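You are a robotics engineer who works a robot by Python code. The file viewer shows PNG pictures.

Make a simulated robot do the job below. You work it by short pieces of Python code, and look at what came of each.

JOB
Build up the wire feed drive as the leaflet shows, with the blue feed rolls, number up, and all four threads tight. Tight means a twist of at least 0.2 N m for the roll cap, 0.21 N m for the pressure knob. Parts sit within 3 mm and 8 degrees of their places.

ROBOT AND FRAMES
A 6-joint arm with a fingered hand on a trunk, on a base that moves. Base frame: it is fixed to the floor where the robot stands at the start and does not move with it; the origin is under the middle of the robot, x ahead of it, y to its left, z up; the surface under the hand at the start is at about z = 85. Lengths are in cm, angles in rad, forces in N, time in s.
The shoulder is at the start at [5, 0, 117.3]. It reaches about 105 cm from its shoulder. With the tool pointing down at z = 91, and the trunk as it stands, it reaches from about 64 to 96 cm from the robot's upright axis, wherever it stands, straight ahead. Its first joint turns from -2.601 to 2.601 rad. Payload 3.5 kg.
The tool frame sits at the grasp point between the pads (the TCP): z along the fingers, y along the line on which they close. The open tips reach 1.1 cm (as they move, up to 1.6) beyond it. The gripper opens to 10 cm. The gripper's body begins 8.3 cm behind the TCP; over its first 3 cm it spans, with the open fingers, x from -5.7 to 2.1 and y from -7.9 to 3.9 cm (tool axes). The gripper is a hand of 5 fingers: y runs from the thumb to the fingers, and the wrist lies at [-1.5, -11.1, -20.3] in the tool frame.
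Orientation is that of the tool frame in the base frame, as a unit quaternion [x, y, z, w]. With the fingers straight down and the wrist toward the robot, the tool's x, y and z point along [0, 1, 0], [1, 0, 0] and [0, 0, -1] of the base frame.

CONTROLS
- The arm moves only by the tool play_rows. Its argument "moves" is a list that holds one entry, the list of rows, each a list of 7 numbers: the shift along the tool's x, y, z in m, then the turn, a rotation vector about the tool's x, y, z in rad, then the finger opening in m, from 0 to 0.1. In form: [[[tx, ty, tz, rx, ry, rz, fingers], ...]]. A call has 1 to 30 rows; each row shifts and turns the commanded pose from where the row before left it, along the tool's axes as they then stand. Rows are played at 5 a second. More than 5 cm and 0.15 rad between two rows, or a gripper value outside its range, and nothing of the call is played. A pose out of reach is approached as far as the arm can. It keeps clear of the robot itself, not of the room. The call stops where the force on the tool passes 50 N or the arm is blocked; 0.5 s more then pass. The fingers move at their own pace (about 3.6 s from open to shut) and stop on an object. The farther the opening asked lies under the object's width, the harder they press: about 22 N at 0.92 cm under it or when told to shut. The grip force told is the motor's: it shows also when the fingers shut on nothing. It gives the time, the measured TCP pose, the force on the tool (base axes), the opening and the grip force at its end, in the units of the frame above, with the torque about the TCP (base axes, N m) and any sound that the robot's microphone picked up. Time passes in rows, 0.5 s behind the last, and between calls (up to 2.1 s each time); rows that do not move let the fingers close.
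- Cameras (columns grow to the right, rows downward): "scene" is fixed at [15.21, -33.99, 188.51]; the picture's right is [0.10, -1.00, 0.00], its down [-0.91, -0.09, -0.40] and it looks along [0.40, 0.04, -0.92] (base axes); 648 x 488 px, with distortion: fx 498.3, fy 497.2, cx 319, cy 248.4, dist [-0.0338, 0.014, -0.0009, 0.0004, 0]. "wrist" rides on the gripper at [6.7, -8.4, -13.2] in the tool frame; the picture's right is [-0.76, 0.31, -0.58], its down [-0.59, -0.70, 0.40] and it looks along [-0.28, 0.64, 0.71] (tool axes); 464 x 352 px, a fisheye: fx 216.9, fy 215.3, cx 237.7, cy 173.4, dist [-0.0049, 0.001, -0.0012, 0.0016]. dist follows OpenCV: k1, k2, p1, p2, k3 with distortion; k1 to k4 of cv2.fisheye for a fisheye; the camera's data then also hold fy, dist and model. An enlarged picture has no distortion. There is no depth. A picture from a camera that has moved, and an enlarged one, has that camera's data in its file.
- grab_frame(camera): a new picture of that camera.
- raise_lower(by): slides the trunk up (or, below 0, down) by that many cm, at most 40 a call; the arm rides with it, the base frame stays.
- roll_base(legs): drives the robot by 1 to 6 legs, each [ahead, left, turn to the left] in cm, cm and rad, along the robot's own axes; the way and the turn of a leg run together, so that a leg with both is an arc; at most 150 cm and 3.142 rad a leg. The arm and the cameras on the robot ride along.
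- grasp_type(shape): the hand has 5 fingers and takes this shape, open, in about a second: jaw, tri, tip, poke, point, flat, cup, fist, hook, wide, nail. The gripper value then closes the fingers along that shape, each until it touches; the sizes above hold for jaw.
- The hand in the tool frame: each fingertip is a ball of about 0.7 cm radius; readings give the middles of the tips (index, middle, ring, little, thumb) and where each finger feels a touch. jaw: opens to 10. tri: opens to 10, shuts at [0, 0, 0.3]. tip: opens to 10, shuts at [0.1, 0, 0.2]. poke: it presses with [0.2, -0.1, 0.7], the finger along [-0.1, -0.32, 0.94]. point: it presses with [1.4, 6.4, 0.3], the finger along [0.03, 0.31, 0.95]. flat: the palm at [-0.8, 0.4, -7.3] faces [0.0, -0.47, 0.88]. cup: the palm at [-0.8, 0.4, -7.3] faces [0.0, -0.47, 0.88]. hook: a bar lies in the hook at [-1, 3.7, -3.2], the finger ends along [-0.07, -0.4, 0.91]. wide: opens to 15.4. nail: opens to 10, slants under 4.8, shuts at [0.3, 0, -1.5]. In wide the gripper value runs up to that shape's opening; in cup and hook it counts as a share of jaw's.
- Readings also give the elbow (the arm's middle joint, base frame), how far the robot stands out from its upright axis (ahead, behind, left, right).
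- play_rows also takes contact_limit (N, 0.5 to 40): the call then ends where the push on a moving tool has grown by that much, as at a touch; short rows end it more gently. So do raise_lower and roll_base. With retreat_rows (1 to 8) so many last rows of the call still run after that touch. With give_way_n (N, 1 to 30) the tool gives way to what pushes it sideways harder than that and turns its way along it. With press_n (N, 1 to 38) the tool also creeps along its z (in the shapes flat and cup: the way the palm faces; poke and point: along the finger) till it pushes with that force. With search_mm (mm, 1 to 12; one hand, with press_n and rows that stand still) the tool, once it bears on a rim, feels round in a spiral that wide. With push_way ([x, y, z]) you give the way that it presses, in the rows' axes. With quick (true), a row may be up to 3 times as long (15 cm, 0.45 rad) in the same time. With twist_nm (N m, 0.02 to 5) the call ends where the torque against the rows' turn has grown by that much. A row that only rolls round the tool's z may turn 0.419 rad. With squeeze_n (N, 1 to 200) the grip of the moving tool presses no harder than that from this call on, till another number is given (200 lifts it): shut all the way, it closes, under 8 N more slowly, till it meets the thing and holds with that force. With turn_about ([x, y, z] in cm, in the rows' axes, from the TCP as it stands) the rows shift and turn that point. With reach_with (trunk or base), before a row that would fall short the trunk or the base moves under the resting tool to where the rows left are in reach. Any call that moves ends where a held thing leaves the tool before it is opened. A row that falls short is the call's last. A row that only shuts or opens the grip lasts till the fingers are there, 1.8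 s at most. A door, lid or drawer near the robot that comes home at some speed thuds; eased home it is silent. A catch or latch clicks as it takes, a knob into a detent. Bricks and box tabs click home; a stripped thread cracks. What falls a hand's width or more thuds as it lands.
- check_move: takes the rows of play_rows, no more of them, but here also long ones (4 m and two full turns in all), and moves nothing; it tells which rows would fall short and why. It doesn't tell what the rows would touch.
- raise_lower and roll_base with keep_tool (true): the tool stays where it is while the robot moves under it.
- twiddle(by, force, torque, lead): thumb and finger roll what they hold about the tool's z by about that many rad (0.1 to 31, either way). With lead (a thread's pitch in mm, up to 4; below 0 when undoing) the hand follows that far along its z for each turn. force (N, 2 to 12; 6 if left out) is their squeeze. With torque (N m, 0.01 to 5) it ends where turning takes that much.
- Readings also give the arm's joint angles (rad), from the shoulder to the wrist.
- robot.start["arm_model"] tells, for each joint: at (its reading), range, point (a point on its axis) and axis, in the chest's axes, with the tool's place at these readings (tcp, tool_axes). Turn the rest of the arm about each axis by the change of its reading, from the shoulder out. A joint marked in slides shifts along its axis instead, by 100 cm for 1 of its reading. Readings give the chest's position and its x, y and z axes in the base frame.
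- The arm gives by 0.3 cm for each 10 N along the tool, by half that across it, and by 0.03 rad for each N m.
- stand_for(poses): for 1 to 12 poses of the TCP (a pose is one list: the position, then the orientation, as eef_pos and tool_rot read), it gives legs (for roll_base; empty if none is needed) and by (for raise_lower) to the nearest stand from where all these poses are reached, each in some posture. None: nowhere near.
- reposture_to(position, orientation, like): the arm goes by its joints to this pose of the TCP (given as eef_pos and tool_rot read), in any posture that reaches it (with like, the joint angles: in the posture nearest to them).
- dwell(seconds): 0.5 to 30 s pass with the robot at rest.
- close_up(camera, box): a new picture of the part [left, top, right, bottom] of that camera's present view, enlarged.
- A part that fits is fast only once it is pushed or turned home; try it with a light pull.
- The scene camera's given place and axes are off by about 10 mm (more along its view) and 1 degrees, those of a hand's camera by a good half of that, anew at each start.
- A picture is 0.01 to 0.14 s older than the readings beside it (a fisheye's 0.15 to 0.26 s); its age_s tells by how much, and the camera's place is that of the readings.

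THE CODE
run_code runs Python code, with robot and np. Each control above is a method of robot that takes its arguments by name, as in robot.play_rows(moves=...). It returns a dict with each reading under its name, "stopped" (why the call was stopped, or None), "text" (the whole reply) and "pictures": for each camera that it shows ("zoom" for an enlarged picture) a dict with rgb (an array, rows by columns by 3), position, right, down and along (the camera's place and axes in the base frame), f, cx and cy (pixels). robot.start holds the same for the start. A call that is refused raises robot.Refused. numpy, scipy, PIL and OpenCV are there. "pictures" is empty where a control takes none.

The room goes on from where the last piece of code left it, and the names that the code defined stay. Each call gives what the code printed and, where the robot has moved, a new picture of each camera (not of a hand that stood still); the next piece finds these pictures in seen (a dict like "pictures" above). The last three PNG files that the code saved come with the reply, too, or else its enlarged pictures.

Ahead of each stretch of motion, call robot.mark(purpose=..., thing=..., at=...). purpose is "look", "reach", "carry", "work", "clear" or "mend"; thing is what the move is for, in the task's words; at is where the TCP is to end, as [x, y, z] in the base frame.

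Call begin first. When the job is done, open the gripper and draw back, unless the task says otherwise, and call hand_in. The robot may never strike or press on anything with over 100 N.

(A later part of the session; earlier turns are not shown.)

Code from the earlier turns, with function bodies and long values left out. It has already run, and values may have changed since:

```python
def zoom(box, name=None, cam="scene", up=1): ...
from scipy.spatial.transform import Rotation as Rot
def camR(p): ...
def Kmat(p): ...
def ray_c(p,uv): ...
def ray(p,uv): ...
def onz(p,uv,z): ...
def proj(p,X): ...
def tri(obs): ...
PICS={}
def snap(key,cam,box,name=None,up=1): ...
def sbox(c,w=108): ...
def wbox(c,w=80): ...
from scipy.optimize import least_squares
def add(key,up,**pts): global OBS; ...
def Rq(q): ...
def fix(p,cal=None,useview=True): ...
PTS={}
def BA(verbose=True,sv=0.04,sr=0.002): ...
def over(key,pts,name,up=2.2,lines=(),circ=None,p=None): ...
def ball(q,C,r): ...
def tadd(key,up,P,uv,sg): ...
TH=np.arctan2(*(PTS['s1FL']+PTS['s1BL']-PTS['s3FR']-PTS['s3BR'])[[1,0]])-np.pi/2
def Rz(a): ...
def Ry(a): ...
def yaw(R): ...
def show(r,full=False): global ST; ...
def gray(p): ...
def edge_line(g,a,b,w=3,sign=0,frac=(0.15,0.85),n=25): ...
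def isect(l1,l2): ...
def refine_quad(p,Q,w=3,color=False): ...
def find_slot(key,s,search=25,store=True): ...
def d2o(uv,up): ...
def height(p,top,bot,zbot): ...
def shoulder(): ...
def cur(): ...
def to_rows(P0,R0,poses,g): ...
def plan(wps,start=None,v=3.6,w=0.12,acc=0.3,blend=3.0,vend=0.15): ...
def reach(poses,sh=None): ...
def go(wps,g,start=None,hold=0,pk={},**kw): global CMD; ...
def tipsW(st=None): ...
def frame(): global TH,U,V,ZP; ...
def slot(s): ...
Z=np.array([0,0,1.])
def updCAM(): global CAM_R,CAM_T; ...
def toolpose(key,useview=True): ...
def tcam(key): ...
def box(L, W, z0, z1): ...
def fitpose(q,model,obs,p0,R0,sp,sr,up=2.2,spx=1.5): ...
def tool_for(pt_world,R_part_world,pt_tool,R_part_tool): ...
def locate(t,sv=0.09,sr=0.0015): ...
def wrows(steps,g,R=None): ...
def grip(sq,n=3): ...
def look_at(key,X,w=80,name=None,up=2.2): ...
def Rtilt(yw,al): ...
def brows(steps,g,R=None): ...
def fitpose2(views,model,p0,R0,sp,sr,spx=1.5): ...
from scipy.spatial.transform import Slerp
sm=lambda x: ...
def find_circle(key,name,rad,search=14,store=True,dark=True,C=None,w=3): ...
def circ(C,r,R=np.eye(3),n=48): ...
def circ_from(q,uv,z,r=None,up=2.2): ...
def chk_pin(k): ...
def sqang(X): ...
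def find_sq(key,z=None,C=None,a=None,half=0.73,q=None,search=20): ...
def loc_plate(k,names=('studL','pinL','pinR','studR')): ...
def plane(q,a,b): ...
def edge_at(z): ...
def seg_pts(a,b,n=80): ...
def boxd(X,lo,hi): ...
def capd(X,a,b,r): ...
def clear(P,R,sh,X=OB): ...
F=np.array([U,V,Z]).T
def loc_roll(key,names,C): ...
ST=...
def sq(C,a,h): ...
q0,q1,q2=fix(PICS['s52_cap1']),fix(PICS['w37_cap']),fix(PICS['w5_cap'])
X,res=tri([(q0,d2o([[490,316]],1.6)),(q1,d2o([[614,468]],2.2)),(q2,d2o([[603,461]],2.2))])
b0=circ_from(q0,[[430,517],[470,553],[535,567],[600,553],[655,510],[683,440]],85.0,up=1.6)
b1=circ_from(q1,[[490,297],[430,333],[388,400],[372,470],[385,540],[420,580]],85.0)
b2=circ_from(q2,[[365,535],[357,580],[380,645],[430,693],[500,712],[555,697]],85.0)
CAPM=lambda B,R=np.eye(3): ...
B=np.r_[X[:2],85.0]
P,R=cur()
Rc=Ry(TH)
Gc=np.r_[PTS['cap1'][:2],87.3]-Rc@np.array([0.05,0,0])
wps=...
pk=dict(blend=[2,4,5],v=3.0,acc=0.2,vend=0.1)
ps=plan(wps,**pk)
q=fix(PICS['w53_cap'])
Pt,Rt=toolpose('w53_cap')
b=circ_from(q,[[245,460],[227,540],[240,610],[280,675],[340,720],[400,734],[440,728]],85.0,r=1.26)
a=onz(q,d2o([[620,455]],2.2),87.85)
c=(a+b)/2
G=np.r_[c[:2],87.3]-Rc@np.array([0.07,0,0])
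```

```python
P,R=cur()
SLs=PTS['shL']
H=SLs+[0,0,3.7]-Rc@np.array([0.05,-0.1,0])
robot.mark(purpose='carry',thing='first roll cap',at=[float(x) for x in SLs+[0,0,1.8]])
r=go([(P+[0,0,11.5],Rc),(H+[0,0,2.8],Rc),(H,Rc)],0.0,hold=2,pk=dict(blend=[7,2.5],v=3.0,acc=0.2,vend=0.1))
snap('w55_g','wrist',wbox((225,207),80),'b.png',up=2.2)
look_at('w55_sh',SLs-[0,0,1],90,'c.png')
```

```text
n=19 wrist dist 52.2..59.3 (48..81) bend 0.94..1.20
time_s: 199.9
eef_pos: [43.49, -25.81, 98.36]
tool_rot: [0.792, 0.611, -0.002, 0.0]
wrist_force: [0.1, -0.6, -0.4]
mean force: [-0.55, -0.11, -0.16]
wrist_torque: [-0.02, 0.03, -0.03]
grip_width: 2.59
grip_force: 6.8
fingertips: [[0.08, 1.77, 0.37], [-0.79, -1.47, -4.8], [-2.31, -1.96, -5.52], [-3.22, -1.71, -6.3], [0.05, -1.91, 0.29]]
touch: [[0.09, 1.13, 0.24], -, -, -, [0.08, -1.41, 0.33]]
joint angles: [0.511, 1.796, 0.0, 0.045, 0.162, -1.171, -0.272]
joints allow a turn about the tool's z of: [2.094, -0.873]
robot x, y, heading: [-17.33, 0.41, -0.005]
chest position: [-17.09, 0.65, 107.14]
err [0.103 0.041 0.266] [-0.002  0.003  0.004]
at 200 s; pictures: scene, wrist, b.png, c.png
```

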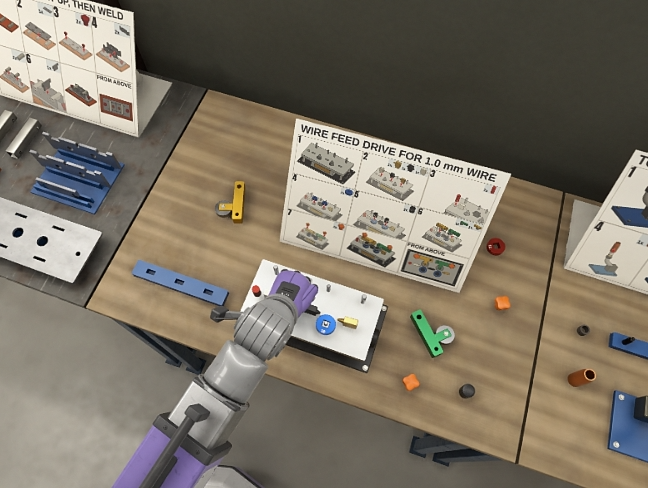

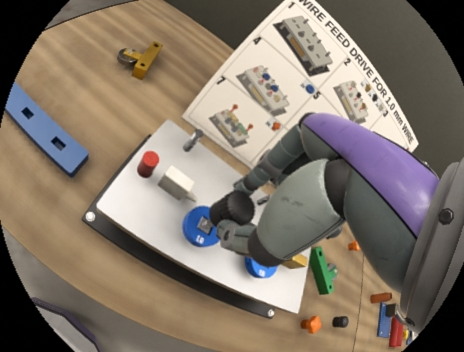

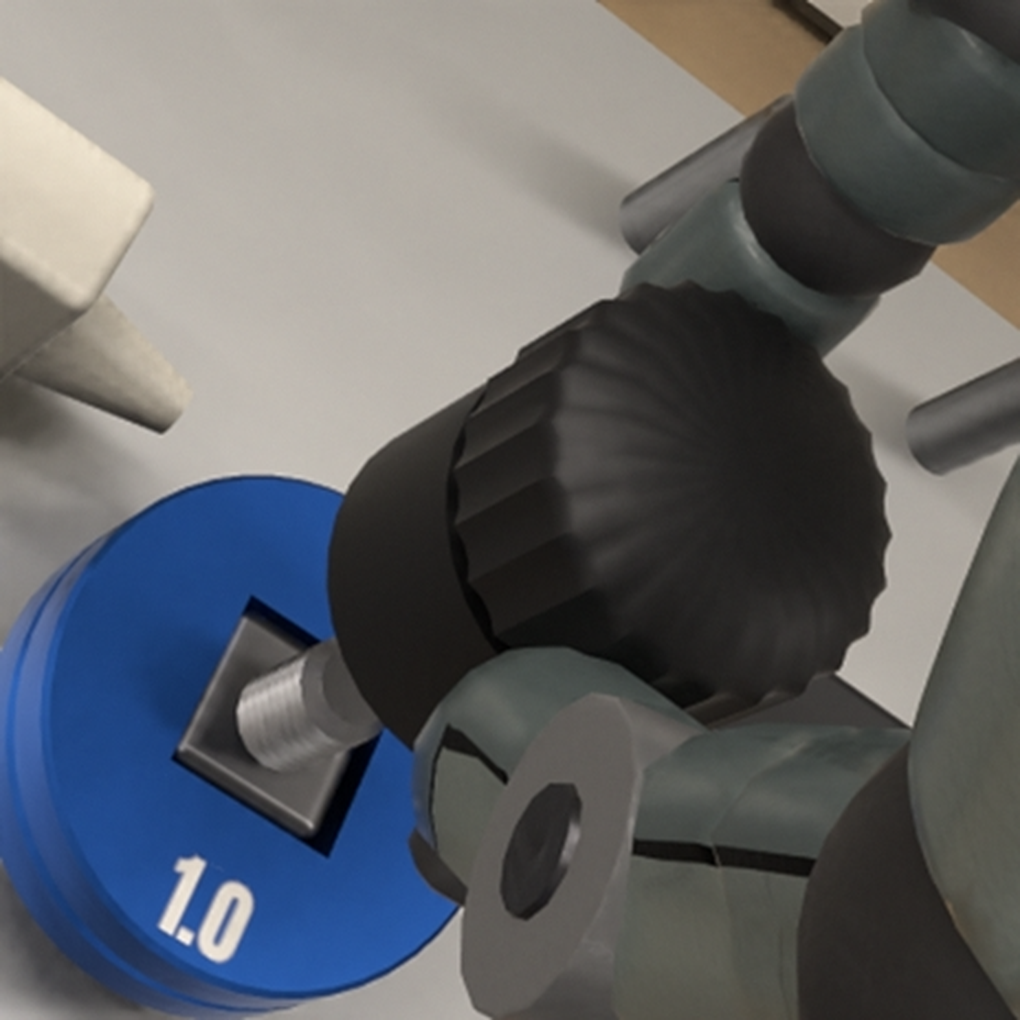

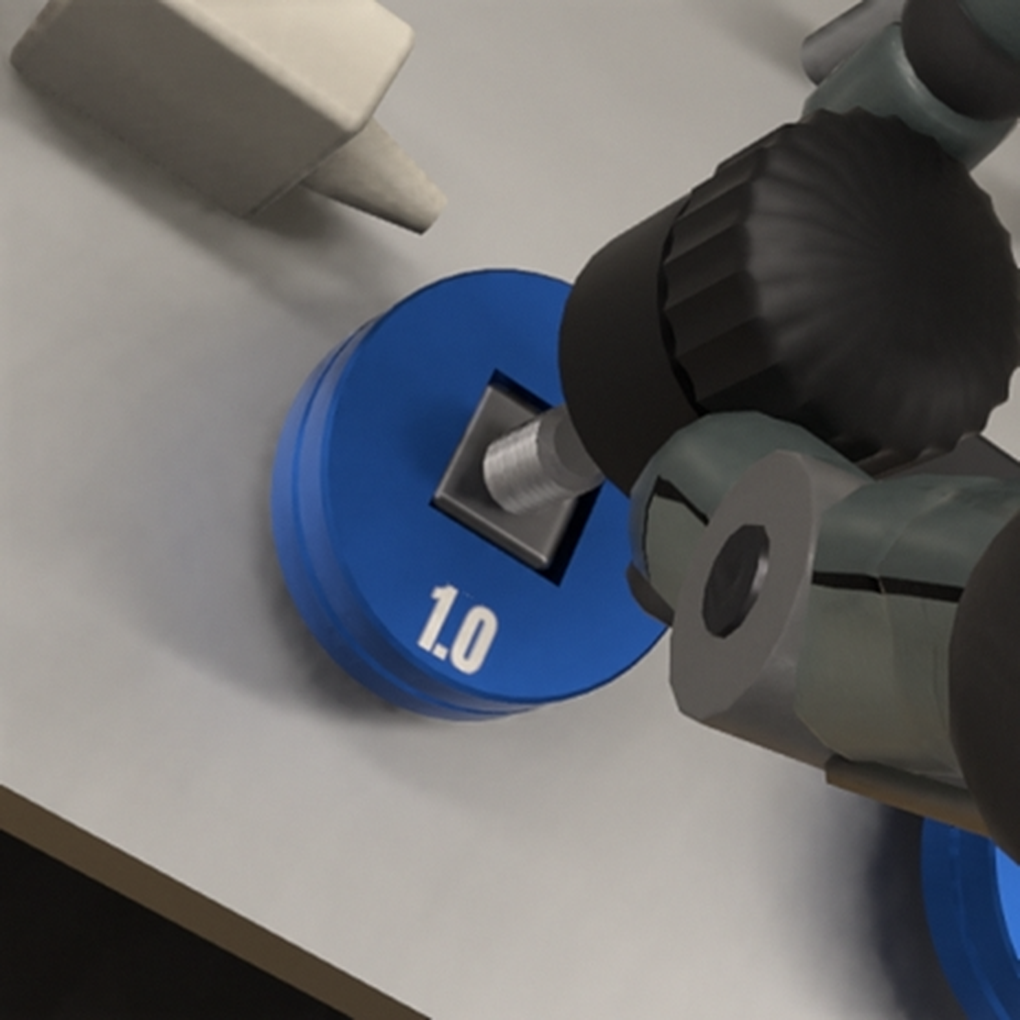

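```python
def circ_res(q,uv,C,r,R):
    E=proj(q,circ(C,r,R,360)); d=np.linalg.norm(uv[:,None]-E[None,:-1],axis=2); i=d.argmin(1)
    t=E[(i+1)%360]-E[(i-1)%360]; n=np.c_[t[:,1],-t[:,0]]/np.linalg.norm(t,axis=1)[:,None]
    return np.sum((uv-E[i])*n,1)
def fitcyl(q,groups,p0,R0,sp,sr,up=2.2,spx=0.8):
    def f(x):
        R=Rot.from_rotvec(R0@np.r_[x[3:5],0]).as_matrix()@R0; B=p0+x[:3]
        return np.r_[np.concatenate([circ_res(q,d2o(uv,up),B+R[:,2]*h,r,R) for uv,h,r in groups])/spx,x[:3]/sp,x[3:5]/sr]
    s=least_squares(f,np.zeros(5),diff_step=None,x_scale=[1,1,1,.3,.3]); print('res px',(s.fun[:-5]*spx).round(1),'d',s.x)
    return p0+s.x[:3],Rot.from_rotvec(R0@np.r_[s.x[3:5],0]).as_matrix()@R0
q=fix(PICS['w53_cap'])
top=[(511,263),(555,255),(602,262),(646,280),(686,310),(719,349),(743,394),(757,443),(759,493),(752,545),(732,592),(702,629)]
low=[(367,356),(345,396),(331,447),(331,503),(342,557),(367,606),(402,649),(447,678)]
for nm,uv in(('top',top),('low',low)):
    s=least_squares(lambda x:circ_res(q,d2o(uv,2.2),b+[0,0,x[0]],x[1],np.eye(3)),[2.6 if nm=='top' else 1.6,1.3]); print(nm,s.x,s.fun.round(1))
print(F.T@circ_from(q,top,87.6),F.T@circ_from(q,low,86.6),F.T@b)
look_at('w55_studL',PTS['studL'],50); find_circle('w55_studL','studL',0.4,22,dark=False,w=2)
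look_at('w55_boltFL',PTS['boltFL'],40,'a.png')
over('w55_studL',[PTS['studL']],'b.png',lines=[circ(PTS['studL'],0.4)])
```

```text
top [2.637 1.313] [ 0.6  0.4  0.8  0.4  0.1 -0.1 -0.3 -0.4  0.3 -0.2 -0.6 -1. ]
low [1.63  1.314] [-0.2  0.5  0.5  0.8 -0.2 -0.1 -0.9 -0.3]
free radius 1.317 res [-0.     0.002 -0.006 -0.001  0.001  0.004  0.005  0.003 -0.011 -0.004  0.     0.005]
free radius 1.334 res [ 0.005 -0.003 -0.003 -0.007  0.005  0.001  0.008 -0.007]
[57.694  8.802 87.6  ] [57.703  8.791 86.6  ] [57.679  8.823 85.   ]
w55_studL studL score 8 shift [ 16.614 -19.459] dr -0.1
at 200 s; pictures: a.png, b.png
```

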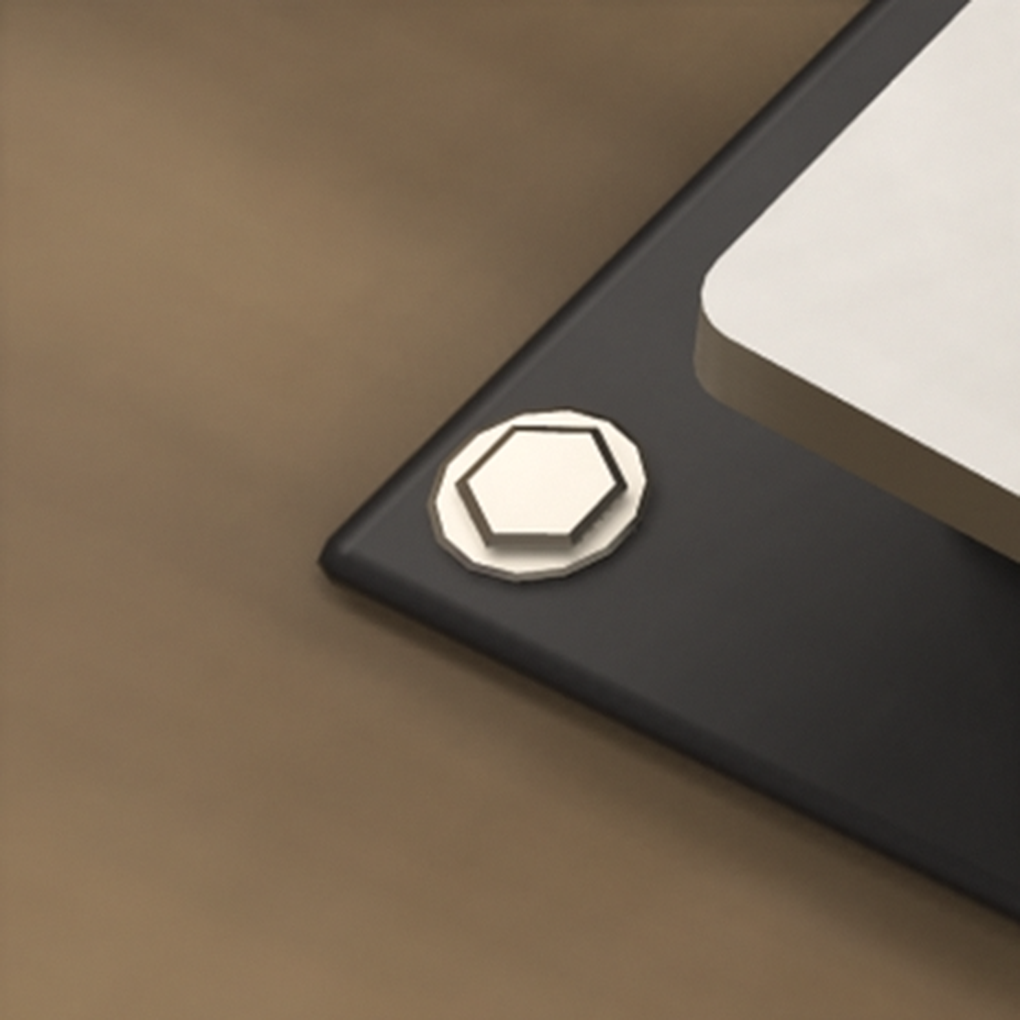

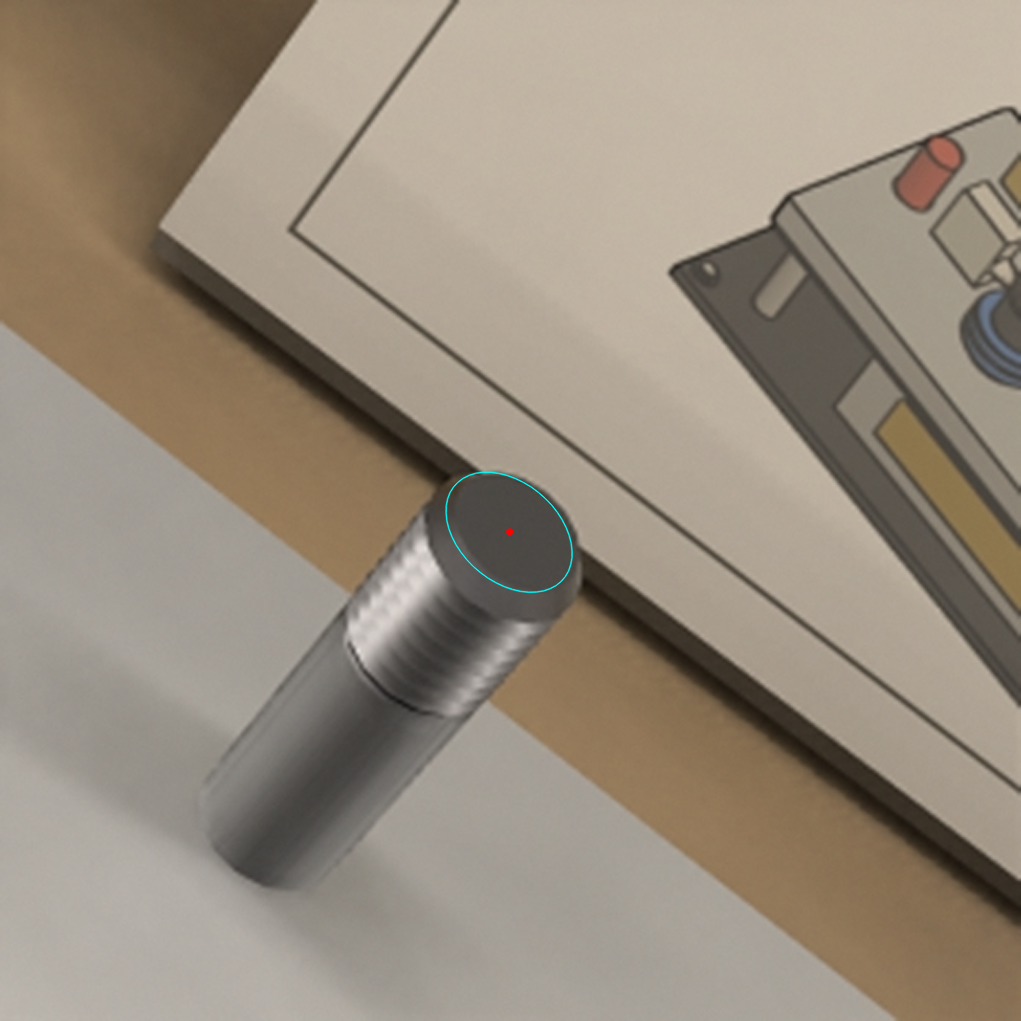

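```python
add('w55_studL',2.2,studL=(513,530))
PTS['sqL']=np.r_[PTS['shL'][:2],ZP+1.8]; PTS['sqR']=np.r_[PTS['shR'][:2],ZP+1.8]
q=fix(PICS['w55_g'],useview=False)
X=onz(q,d2o([(252,596),(328,857)],2.2),ZP+1.8).mean(0); print(F.T@(X-PTS['sqL']))
add('w55_g',1,sqL=proj(q,X))
locate(ST['time_s'])
q=fix(PICS['w55_g']); Pt,Rt=toolpose('w55_g')
base=[(363,465),(343,498),(331,545),(329,595),(338,645),(358,690),(385,727)]
low=[(487,382),(466,425),(455,473),(456,527),(469,584),(497,638)]
top=[(645,284),(693,281),(742,294),(786,322),(822,355),(848,386),(871,431),(886,484),(890,537),(885,587),(868,631),(840,666)]
B,Rb=fitcyl(q,[(base,0,1.26),(low,1.63,1.314),(top,2.637,1.313)],Pt+Rt@[0.08,-0.13,2.0],np.eye(3),np.array([.15,.15,.08]),0.08)
print('B tool',Rt.T@(B-Pt),'axis',F.T@Rb[:,2],'B-shL',F.T@(B-PTS['shL']))
over('w55_g',[PTS['shL']],'b.png',lines=[circ(B,1.26,Rb),circ(B+Rb[:,2]*1.63,1.314,Rb),circ(B+Rb[:,2]*2.637,1.313,Rb),circ(np.r_[PTS['shL'][:2],ZP+1.6],0.4),circ(PTS['sqL'],2.0)])
```

```text
[-0.095 -0.078  0.   ]
view 199.9 [ 0.15  -0.025 -0.158 -0.     0.    -0.   ] cost 3.5 2
res px [-0.4 -0.1  0.6  0.3 -0.5 -0.6 -0.6 -0.6  0.4  0.3  0.2 -0.4 -0.   0.4  0.5  0.1  0.5 -0.2 -1.3 -1.1 -0.4  0.4  0.2  0.4  0.6] d [-0.073  0.177  0.073  0.011  0.015]
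B tool [ 0.232 -0.246  1.926] axis [ 0.018 -0.007  1.   ] B-shL [0.095 0.162 1.984]
at 200 s; pictures: b.png
```

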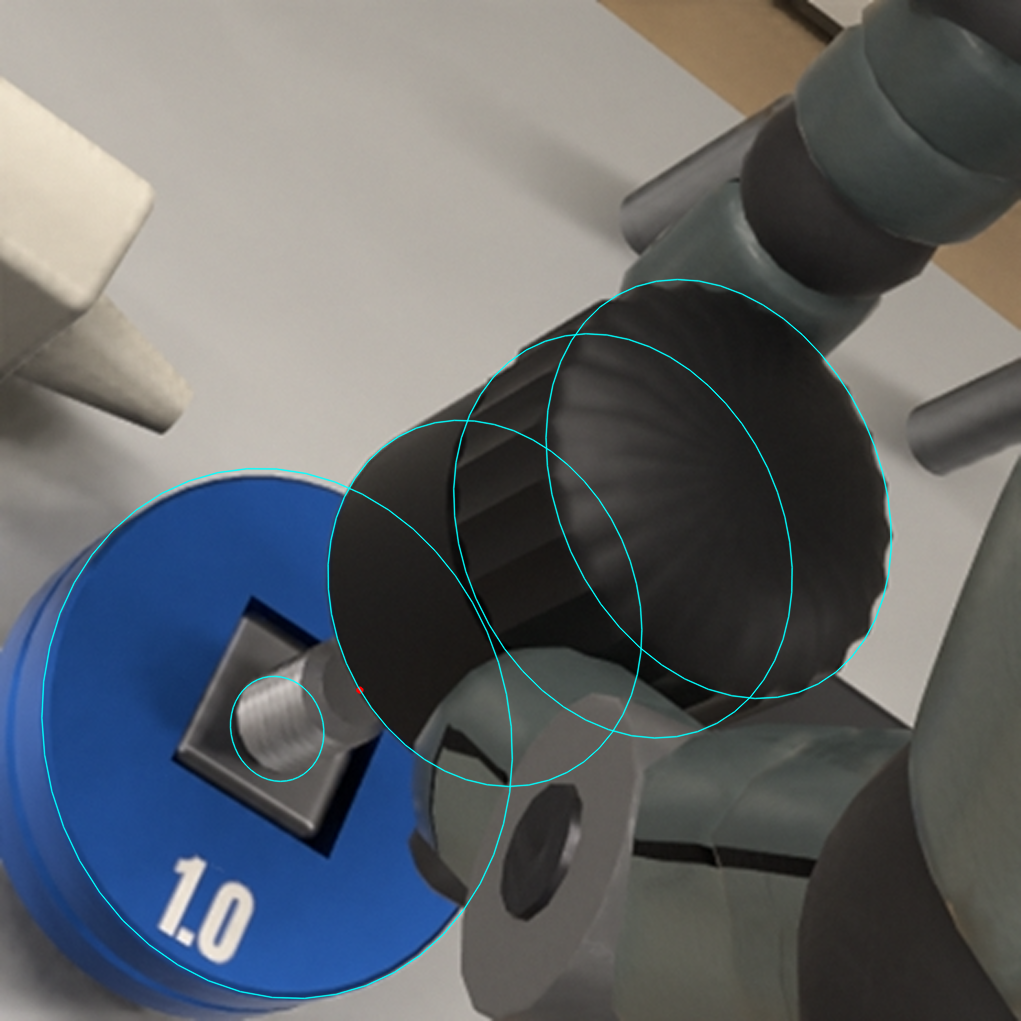

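```python
Bt=np.array([0.17,-0.18,2.03]); Rbt=Rt.T@Rb
Rn=Rot.from_rotvec(0.5*np.cross(Rb[:,2],Z)).as_matrix()@Rt
Pn=PTS['shL']+[0,0,0.2]+F@[0.02,0,0]-Rn@Bt
r=go([(Pn,Rn)],0.0,start=(Pt,Rt),hold=2,pk=dict(v=0.5,acc=0.3,vend=0.2))
snap('w56_g','wrist',wbox((219,211),80),'b.png',up=2.2)
look_at('w56_studL',PTS['studL'],50); over('w56_studL',[PTS['studL']],'c.png',lines=[circ(PTS['studL'],0.4)])
```

```text
n=9 wrist dist 51.8..52.4 (48..81) bend 1.13..1.16
time_s: 201.8
eef_pos: [43.31, -25.97, 96.71]
tool_rot: [0.792, 0.611, -0.002, 0.0]
wrist_force: [0.2, -0.4, -0.3]
mean force: [-0.36, -0.29, -0.45]
wrist_torque: [0.01, -0.02, 0.0]
grip_width: 2.59
grip_force: 6.9
fingertips: [[0.08, 1.77, 0.37], [-0.79, -1.47, -4.8], [-2.31, -1.96, -5.52], [-3.22, -1.71, -6.3], [0.05, -1.91, 0.29]]
touch: [[0.13, 1.19, 0.27], -, -, -, [0.12, -1.46, 0.27]]
joint angles: [0.515, 1.765, 0.0, 0.04, 0.168, -1.141, -0.281]
joints allow a turn about the tool's z of: [2.094, -0.873]
robot x, y, heading: [-17.33, 0.41, -0.005]
chest position: [-17.1, 0.65, 107.14]
err [-0.133  0.002  0.084] [ 0.007  0.009 -0.   ]
at 202 s; pictures: scene, wrist, b.png, c.png
```

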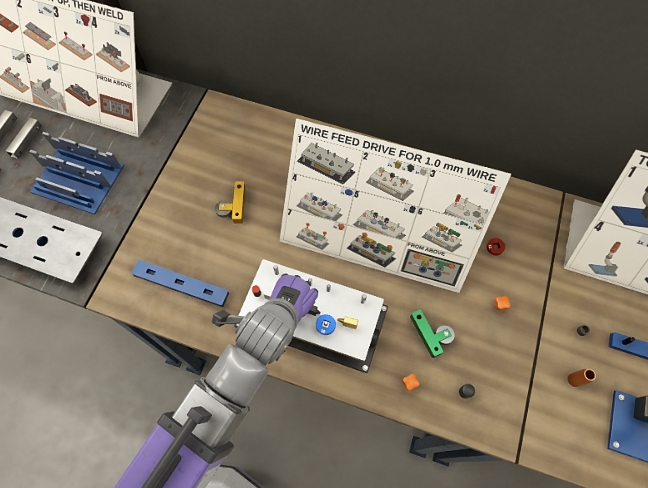

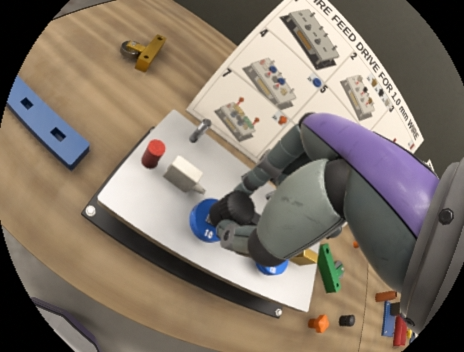

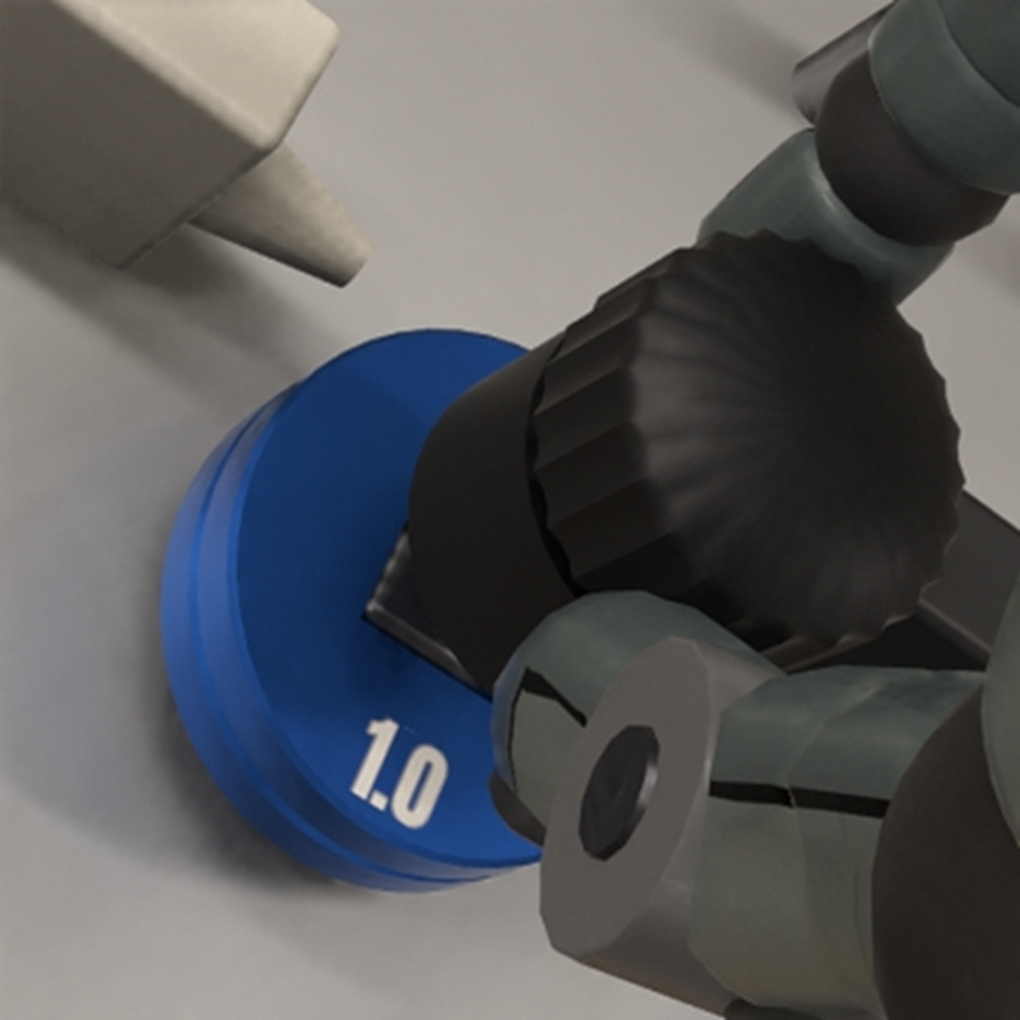

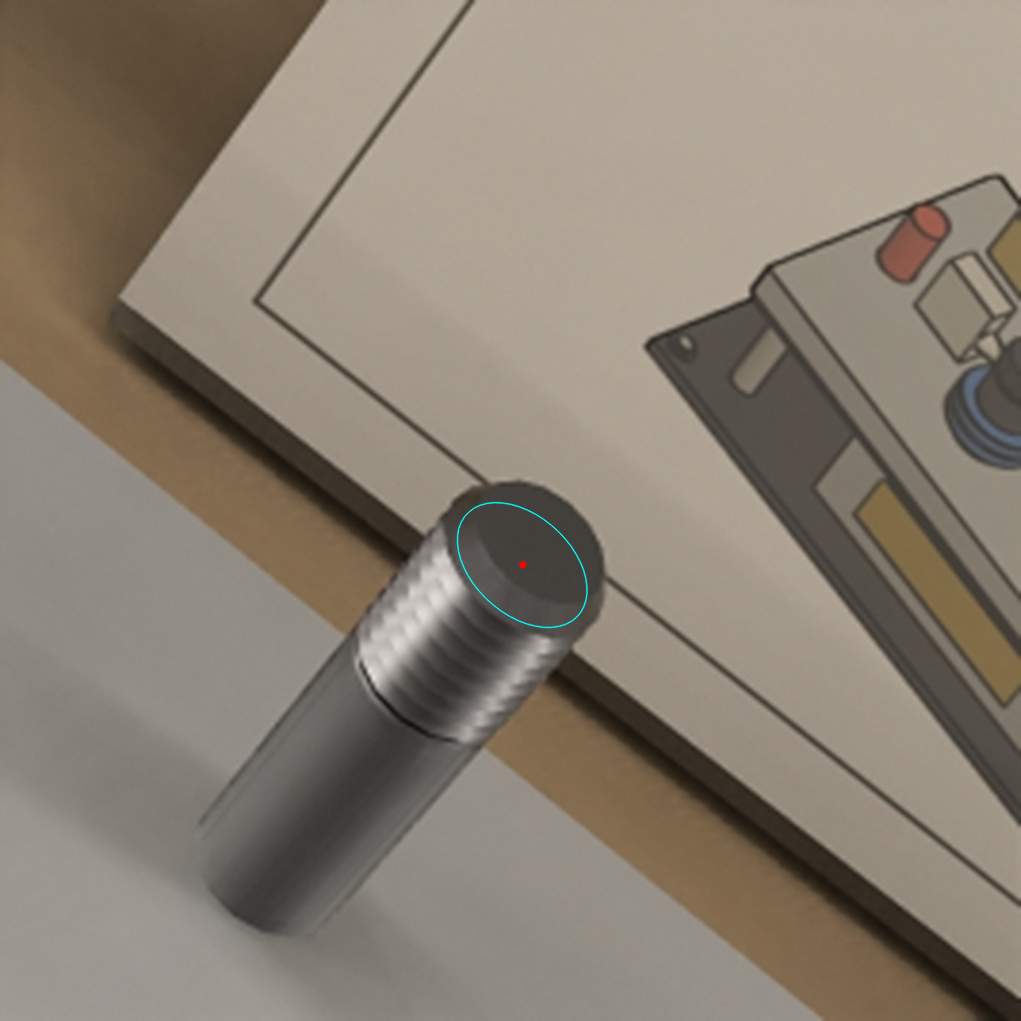

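```python
q55=fix(PICS['w55_g'])
PTS['rLFL']=onz(q55,d2o([(172,758)],2.2),ZP+1.8)
sb=onz(q55,d2o([(280,722)],2.2),ZP+1.6); print('stud base',F.T@(sb-PTS['shL']))
add('w56_g',2.2,rLFL=(362,616)); add('w56_studL',2.2,studL=(537,544)); locate(ST['time_s'])
Pt,Rt=toolpose('w56_g'); e=F.T@(np.r_[(sb[:2]+PTS['shL'][:2])/2,PTS['shL'][2]]-(Pt+Rt@Bt)); print('e',e)
if np.abs(e[:2]).max()<0.2:
    steps=[[e[0],e[1],-0.03]]+[[0,0,-0.1]]*13
    z0=cur()[0][2]
    r=show(robot.play_rows(moves=[wrows(steps,0.0)],contact_limit=2.5))
    print('went',z0-cur()[0][2])
    snap('w57_g','wrist',wbox((219,211),80),'b.png',up=2.2)
```

```text
stud base [ 0.053  0.    -1.276]
view 201.8 [ 0.003 -0.013 -0.162 -0.     0.     0.   ] cost 1.9 2
e [ 0.144 -0.037 -0.31 ]
time_s: 205.0
eef_pos: [43.35, -26.02, 95.78]
tool_rot: [0.792, 0.611, -0.002, 0.0]
wrist_force: [-2.3, 0.4, 0.3]
wrist_torque: [0.0, 0.03, 0.03]
grip_width: 2.59
grip_force: 7.2
fingertips: [[0.08, 1.77, 0.37], [-0.79, -1.47, -4.8], [-2.31, -1.96, -5.52], [-3.22, -1.71, -6.3], [0.09, -1.94, 0.31]]
touch: [[0.07, 1.21, 0.29], -, -, -, [0.07, -1.42, 0.34]]
joint angles: [0.513, 1.745, 0.0, 0.038, 0.168, -1.121, -0.283]
joints allow a turn about the tool's z of: [2.094, -0.873]
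robot x, y, heading: [-17.33, 0.41, -0.005]
chest position: [-17.11, 0.65, 107.14]
stopped in row 13: the force on the tool changed by as much as was asked; the commanded pose now lies on the row's line, as far along as the tool got
went 0.9299999999999926
at 205 s; pictures: scene, wrist, b.png
```

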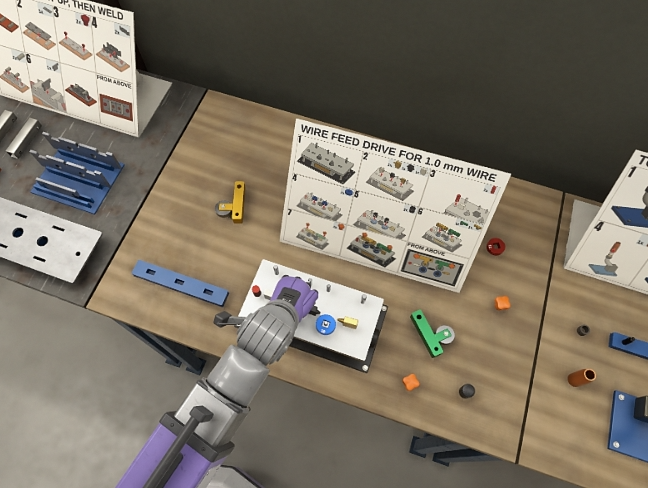

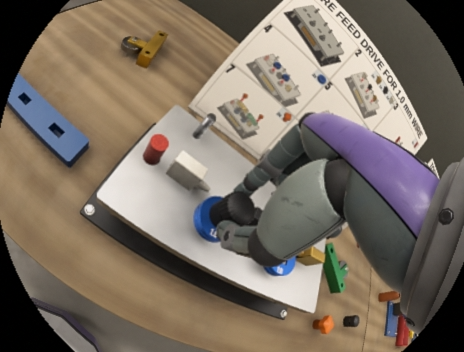

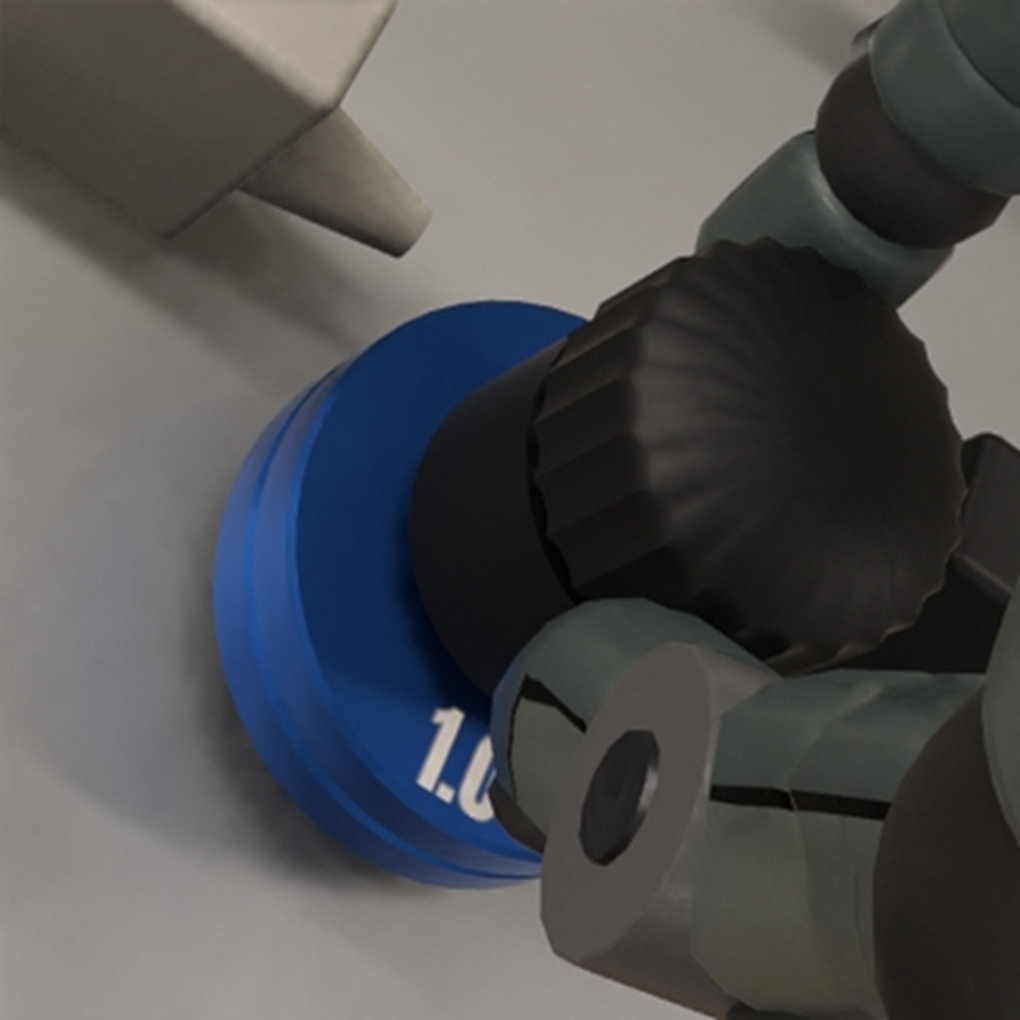

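```python
robot.mark(purpose='work',thing='first roll cap',at=[float(x) for x in np.r_[PTS['shL'][:2],95.35]])
z0=cur()[0][2]
r=show(robot.play_rows(moves=[wrows([[-0.09,0.02,0],[0,0,0],[0,0,0],[0,0,0]],0.0)],press_n=2))
print('went',z0-cur()[0][2], F.T@(cur()[0]-PTS['shL']))
snap('w58_g','wrist',wbox((219,211),80),'b.png',up=2.2)
```

```text
time_s: 205.9
eef_pos: [43.34, -25.86, 95.71]
tool_rot: [0.792, 0.611, -0.002, 0.001]
wrist_force: [0.9, -1.5, 2.7]
mean force: [0.47, -1.68, 2.08]
wrist_torque: [0.01, -0.03, 0.01]
grip_width: 2.59
grip_force: 7.6
fingertips: [[0.08, 1.77, 0.37], [-0.74, -1.41, -4.9], [-2.31, -1.96, -5.52], [-3.22, -1.71, -6.3], [0.07, -1.94, 0.29]]
touch: [[0.1, 1.23, 0.33], -, -, -, [0.16, -1.3, 0.34]]
joint angles: [0.515, 1.744, 0.0, 0.038, 0.168, -1.121, -0.284]
joints allow a turn about the tool's z of: [2.094, -0.873]
robot x, y, heading: [-17.33, 0.41, -0.004]
chest position: [-17.1, 0.65, 107.14]
went 0.07000000000000739 [ 0.057 -0.071  1.316]
at 206 s; pictures: scene, wrist, b.png
```

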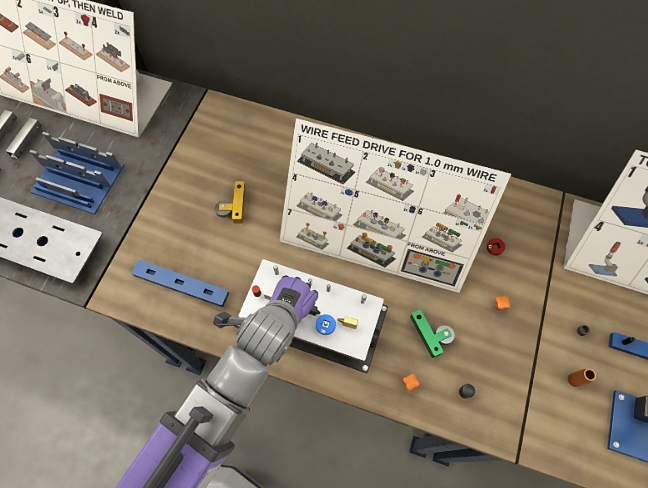

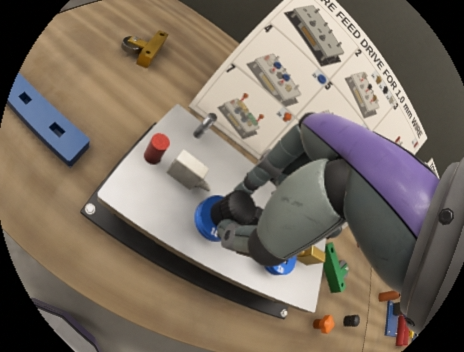

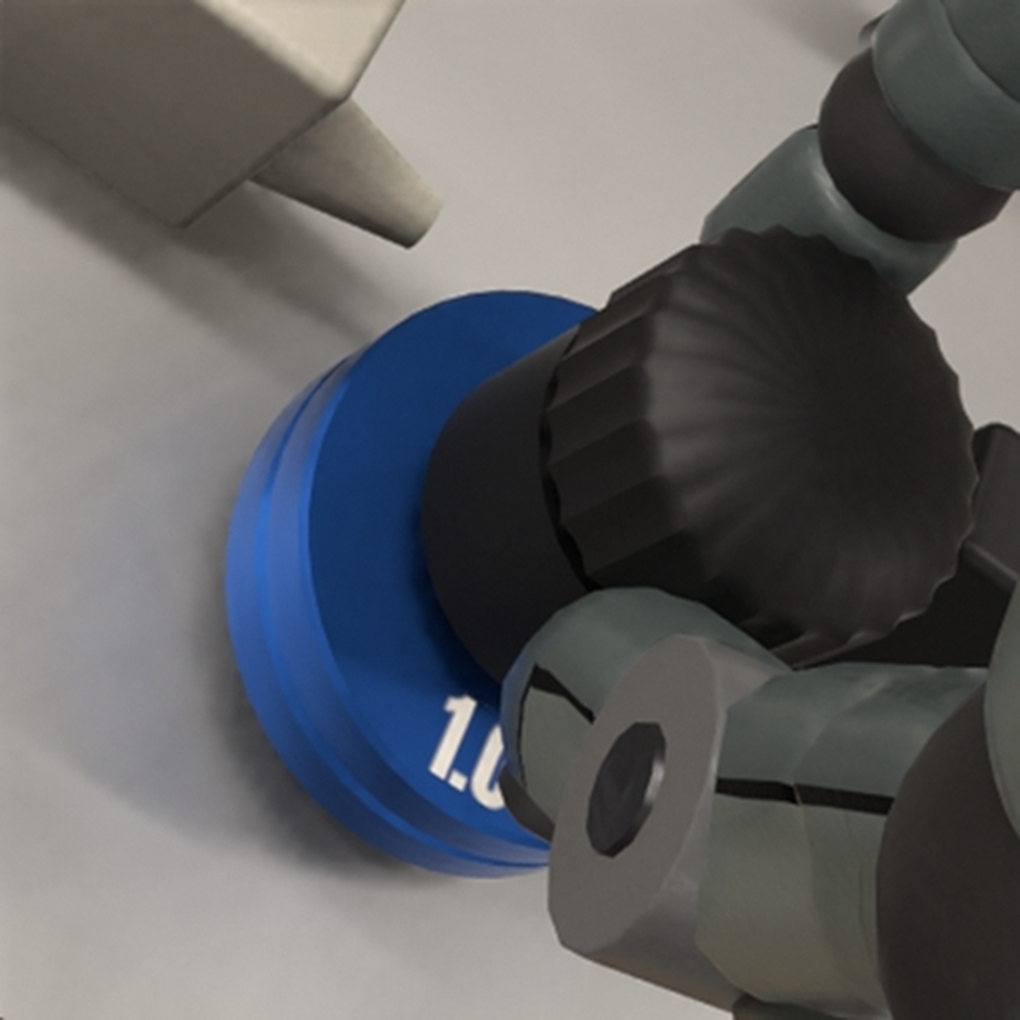

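```python
z0=cur()[0][2]
r=show(robot.twiddle(by=28,force=7,torque=0.28,lead=1.25))
print('went',z0-cur()[0][2], F.T@(cur()[0]-PTS['shL']))
snap('w59_g','wrist',wbox((219,211),80),'b.png',up=2.2)
```

```text
time_s: 294.6
eef_pos: [43.7, -24.0, 95.29]
tool_rot: [0.944, 0.331, 0.015, 0.006]
wrist_force: [1.1, -0.8, -0.3]
mean force: [1.06, 1.1, -0.04]
wrist_torque: [-0.01, 0.01, 0.03]
grip_width: 3.07
grip_force: 0.1
fingertips: [[0.03, 2.39, 0.4], [-0.89, -1.15, -3.19], [-2.5, -1.63, -4.02], [-3.28, -1.59, -4.92], [0.0, -2.44, 0.31]]
touch: [[-0.51, 2.03, 0.36], -, -, -, -]
joint angles: [0.342, 1.737, 0.0, 0.026, -0.342, -1.159, 0.607]
robot x, y, heading: [-17.33, 0.41, -0.005]
chest position: [-17.08, 0.66, 107.14]
fingers rolled: 17.0
strokes: 26
stopped: the twist at the wrist rose to the torque asked for
went 0.4199999999999875 [-0.074  1.819  0.896]
at 295 s; pictures: scene, wrist, b.png
```

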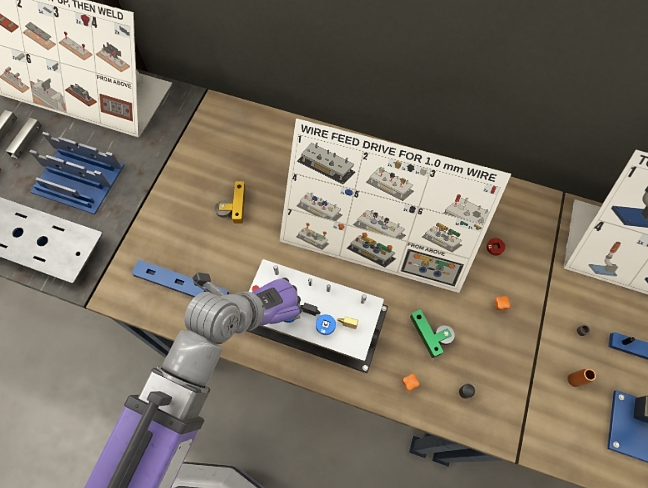

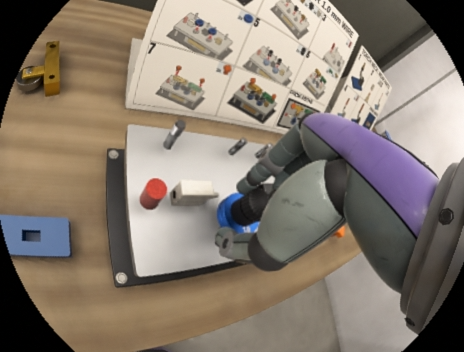

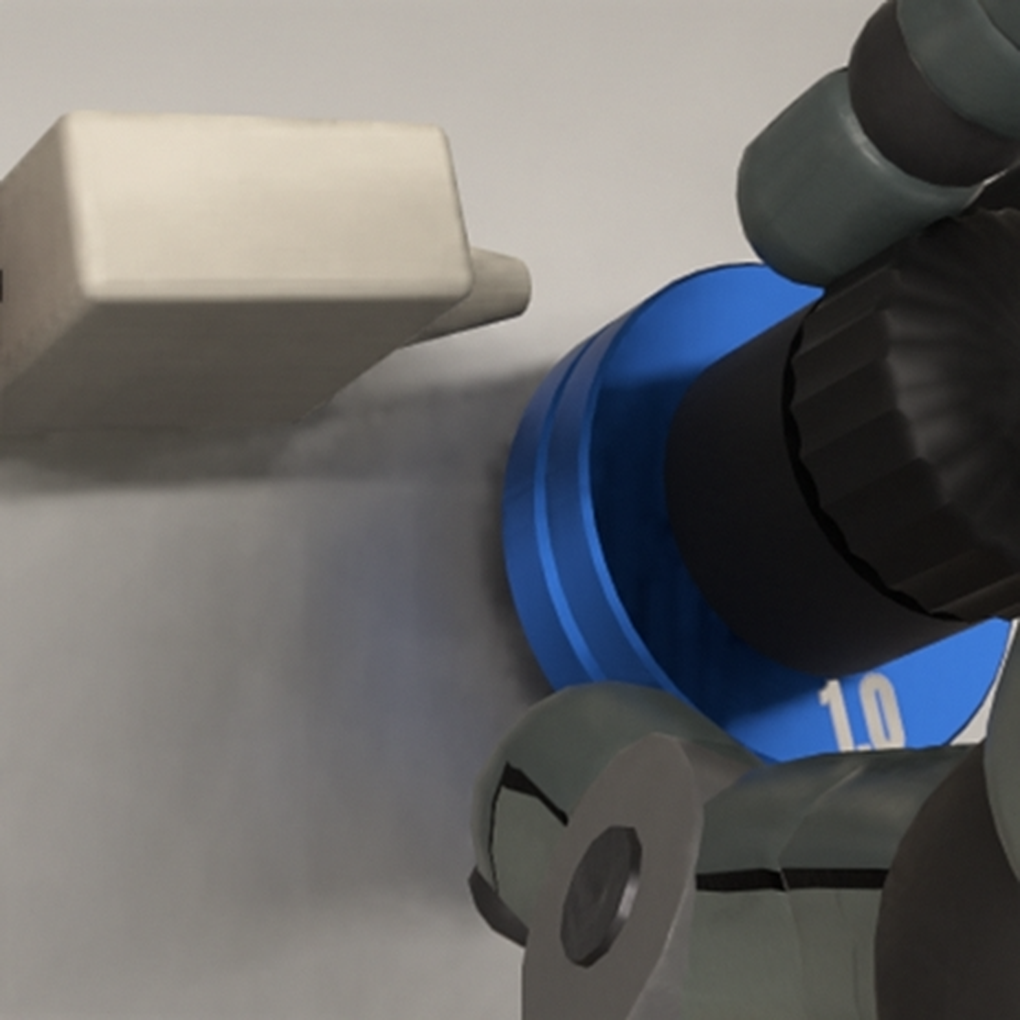

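```python
print(r['text'])
look_at('w59_studL',PTS['studL'],50); over('w59_studL',[PTS['studL']],'c.png',lines=[circ(PTS['studL'],0.4)])
look_at('w59_c',PTS['sqL']+[0,0,0.8],80)
B=PTS['sqL']
over('w59_c',[],'b.png',lines=[circ(B,1.26),circ(B+Z*1.63,1.314),circ(B+Z*2.637,1.313),circ(B,2.0)])
snap('s59','scene',sbox((290,305),110),'a.png',up=1.6)
```

```text
time_s: 294.6
eef_pos: [43.7, -24.0, 95.29]
tool_rot: [0.944, 0.331, 0.015, 0.006]
wrist_force: [1.1, -0.8, -0.3]
mean force: [1.06, 1.1, -0.04]
wrist_torque: [-0.01, 0.01, 0.03]
grip_width: 3.07
grip_force: 0.1
shape: tip
fingertips: [[0.03, 2.39, 0.4], [-0.89, -1.15, -3.19], [-2.5, -1.63, -4.02], [-3.28, -1.59, -4.92], [0.0, -2.44, 0.31]]
touch: [[-0.51, 2.03, 0.36], -, -, -, -]
joint angles: [0.342, 1.737, 0.0, 0.026, -0.342, -1.159, 0.607]
elbow: [25.53, -12.78, 113.8]
trunk travel left (down, up): [-56.6, 14.4]
robot x, y, heading: [-17.33, 0.41, -0.005]
stands out: [64.7, 34.4, 31.0, 31.0]
chest position: [-17.08, 0.66, 107.14]
chest axes: [[1.0, -0.0009, -0.0007], [0.0009, 1.0, -0.0001], [0.0007, 0.0001, 1.0]]
fingers rolled: 17.0
strokes: 26
stopped: the twist at the wrist rose to the torque asked for
at 295 s; pictures: c.png, b.png, a.png
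```

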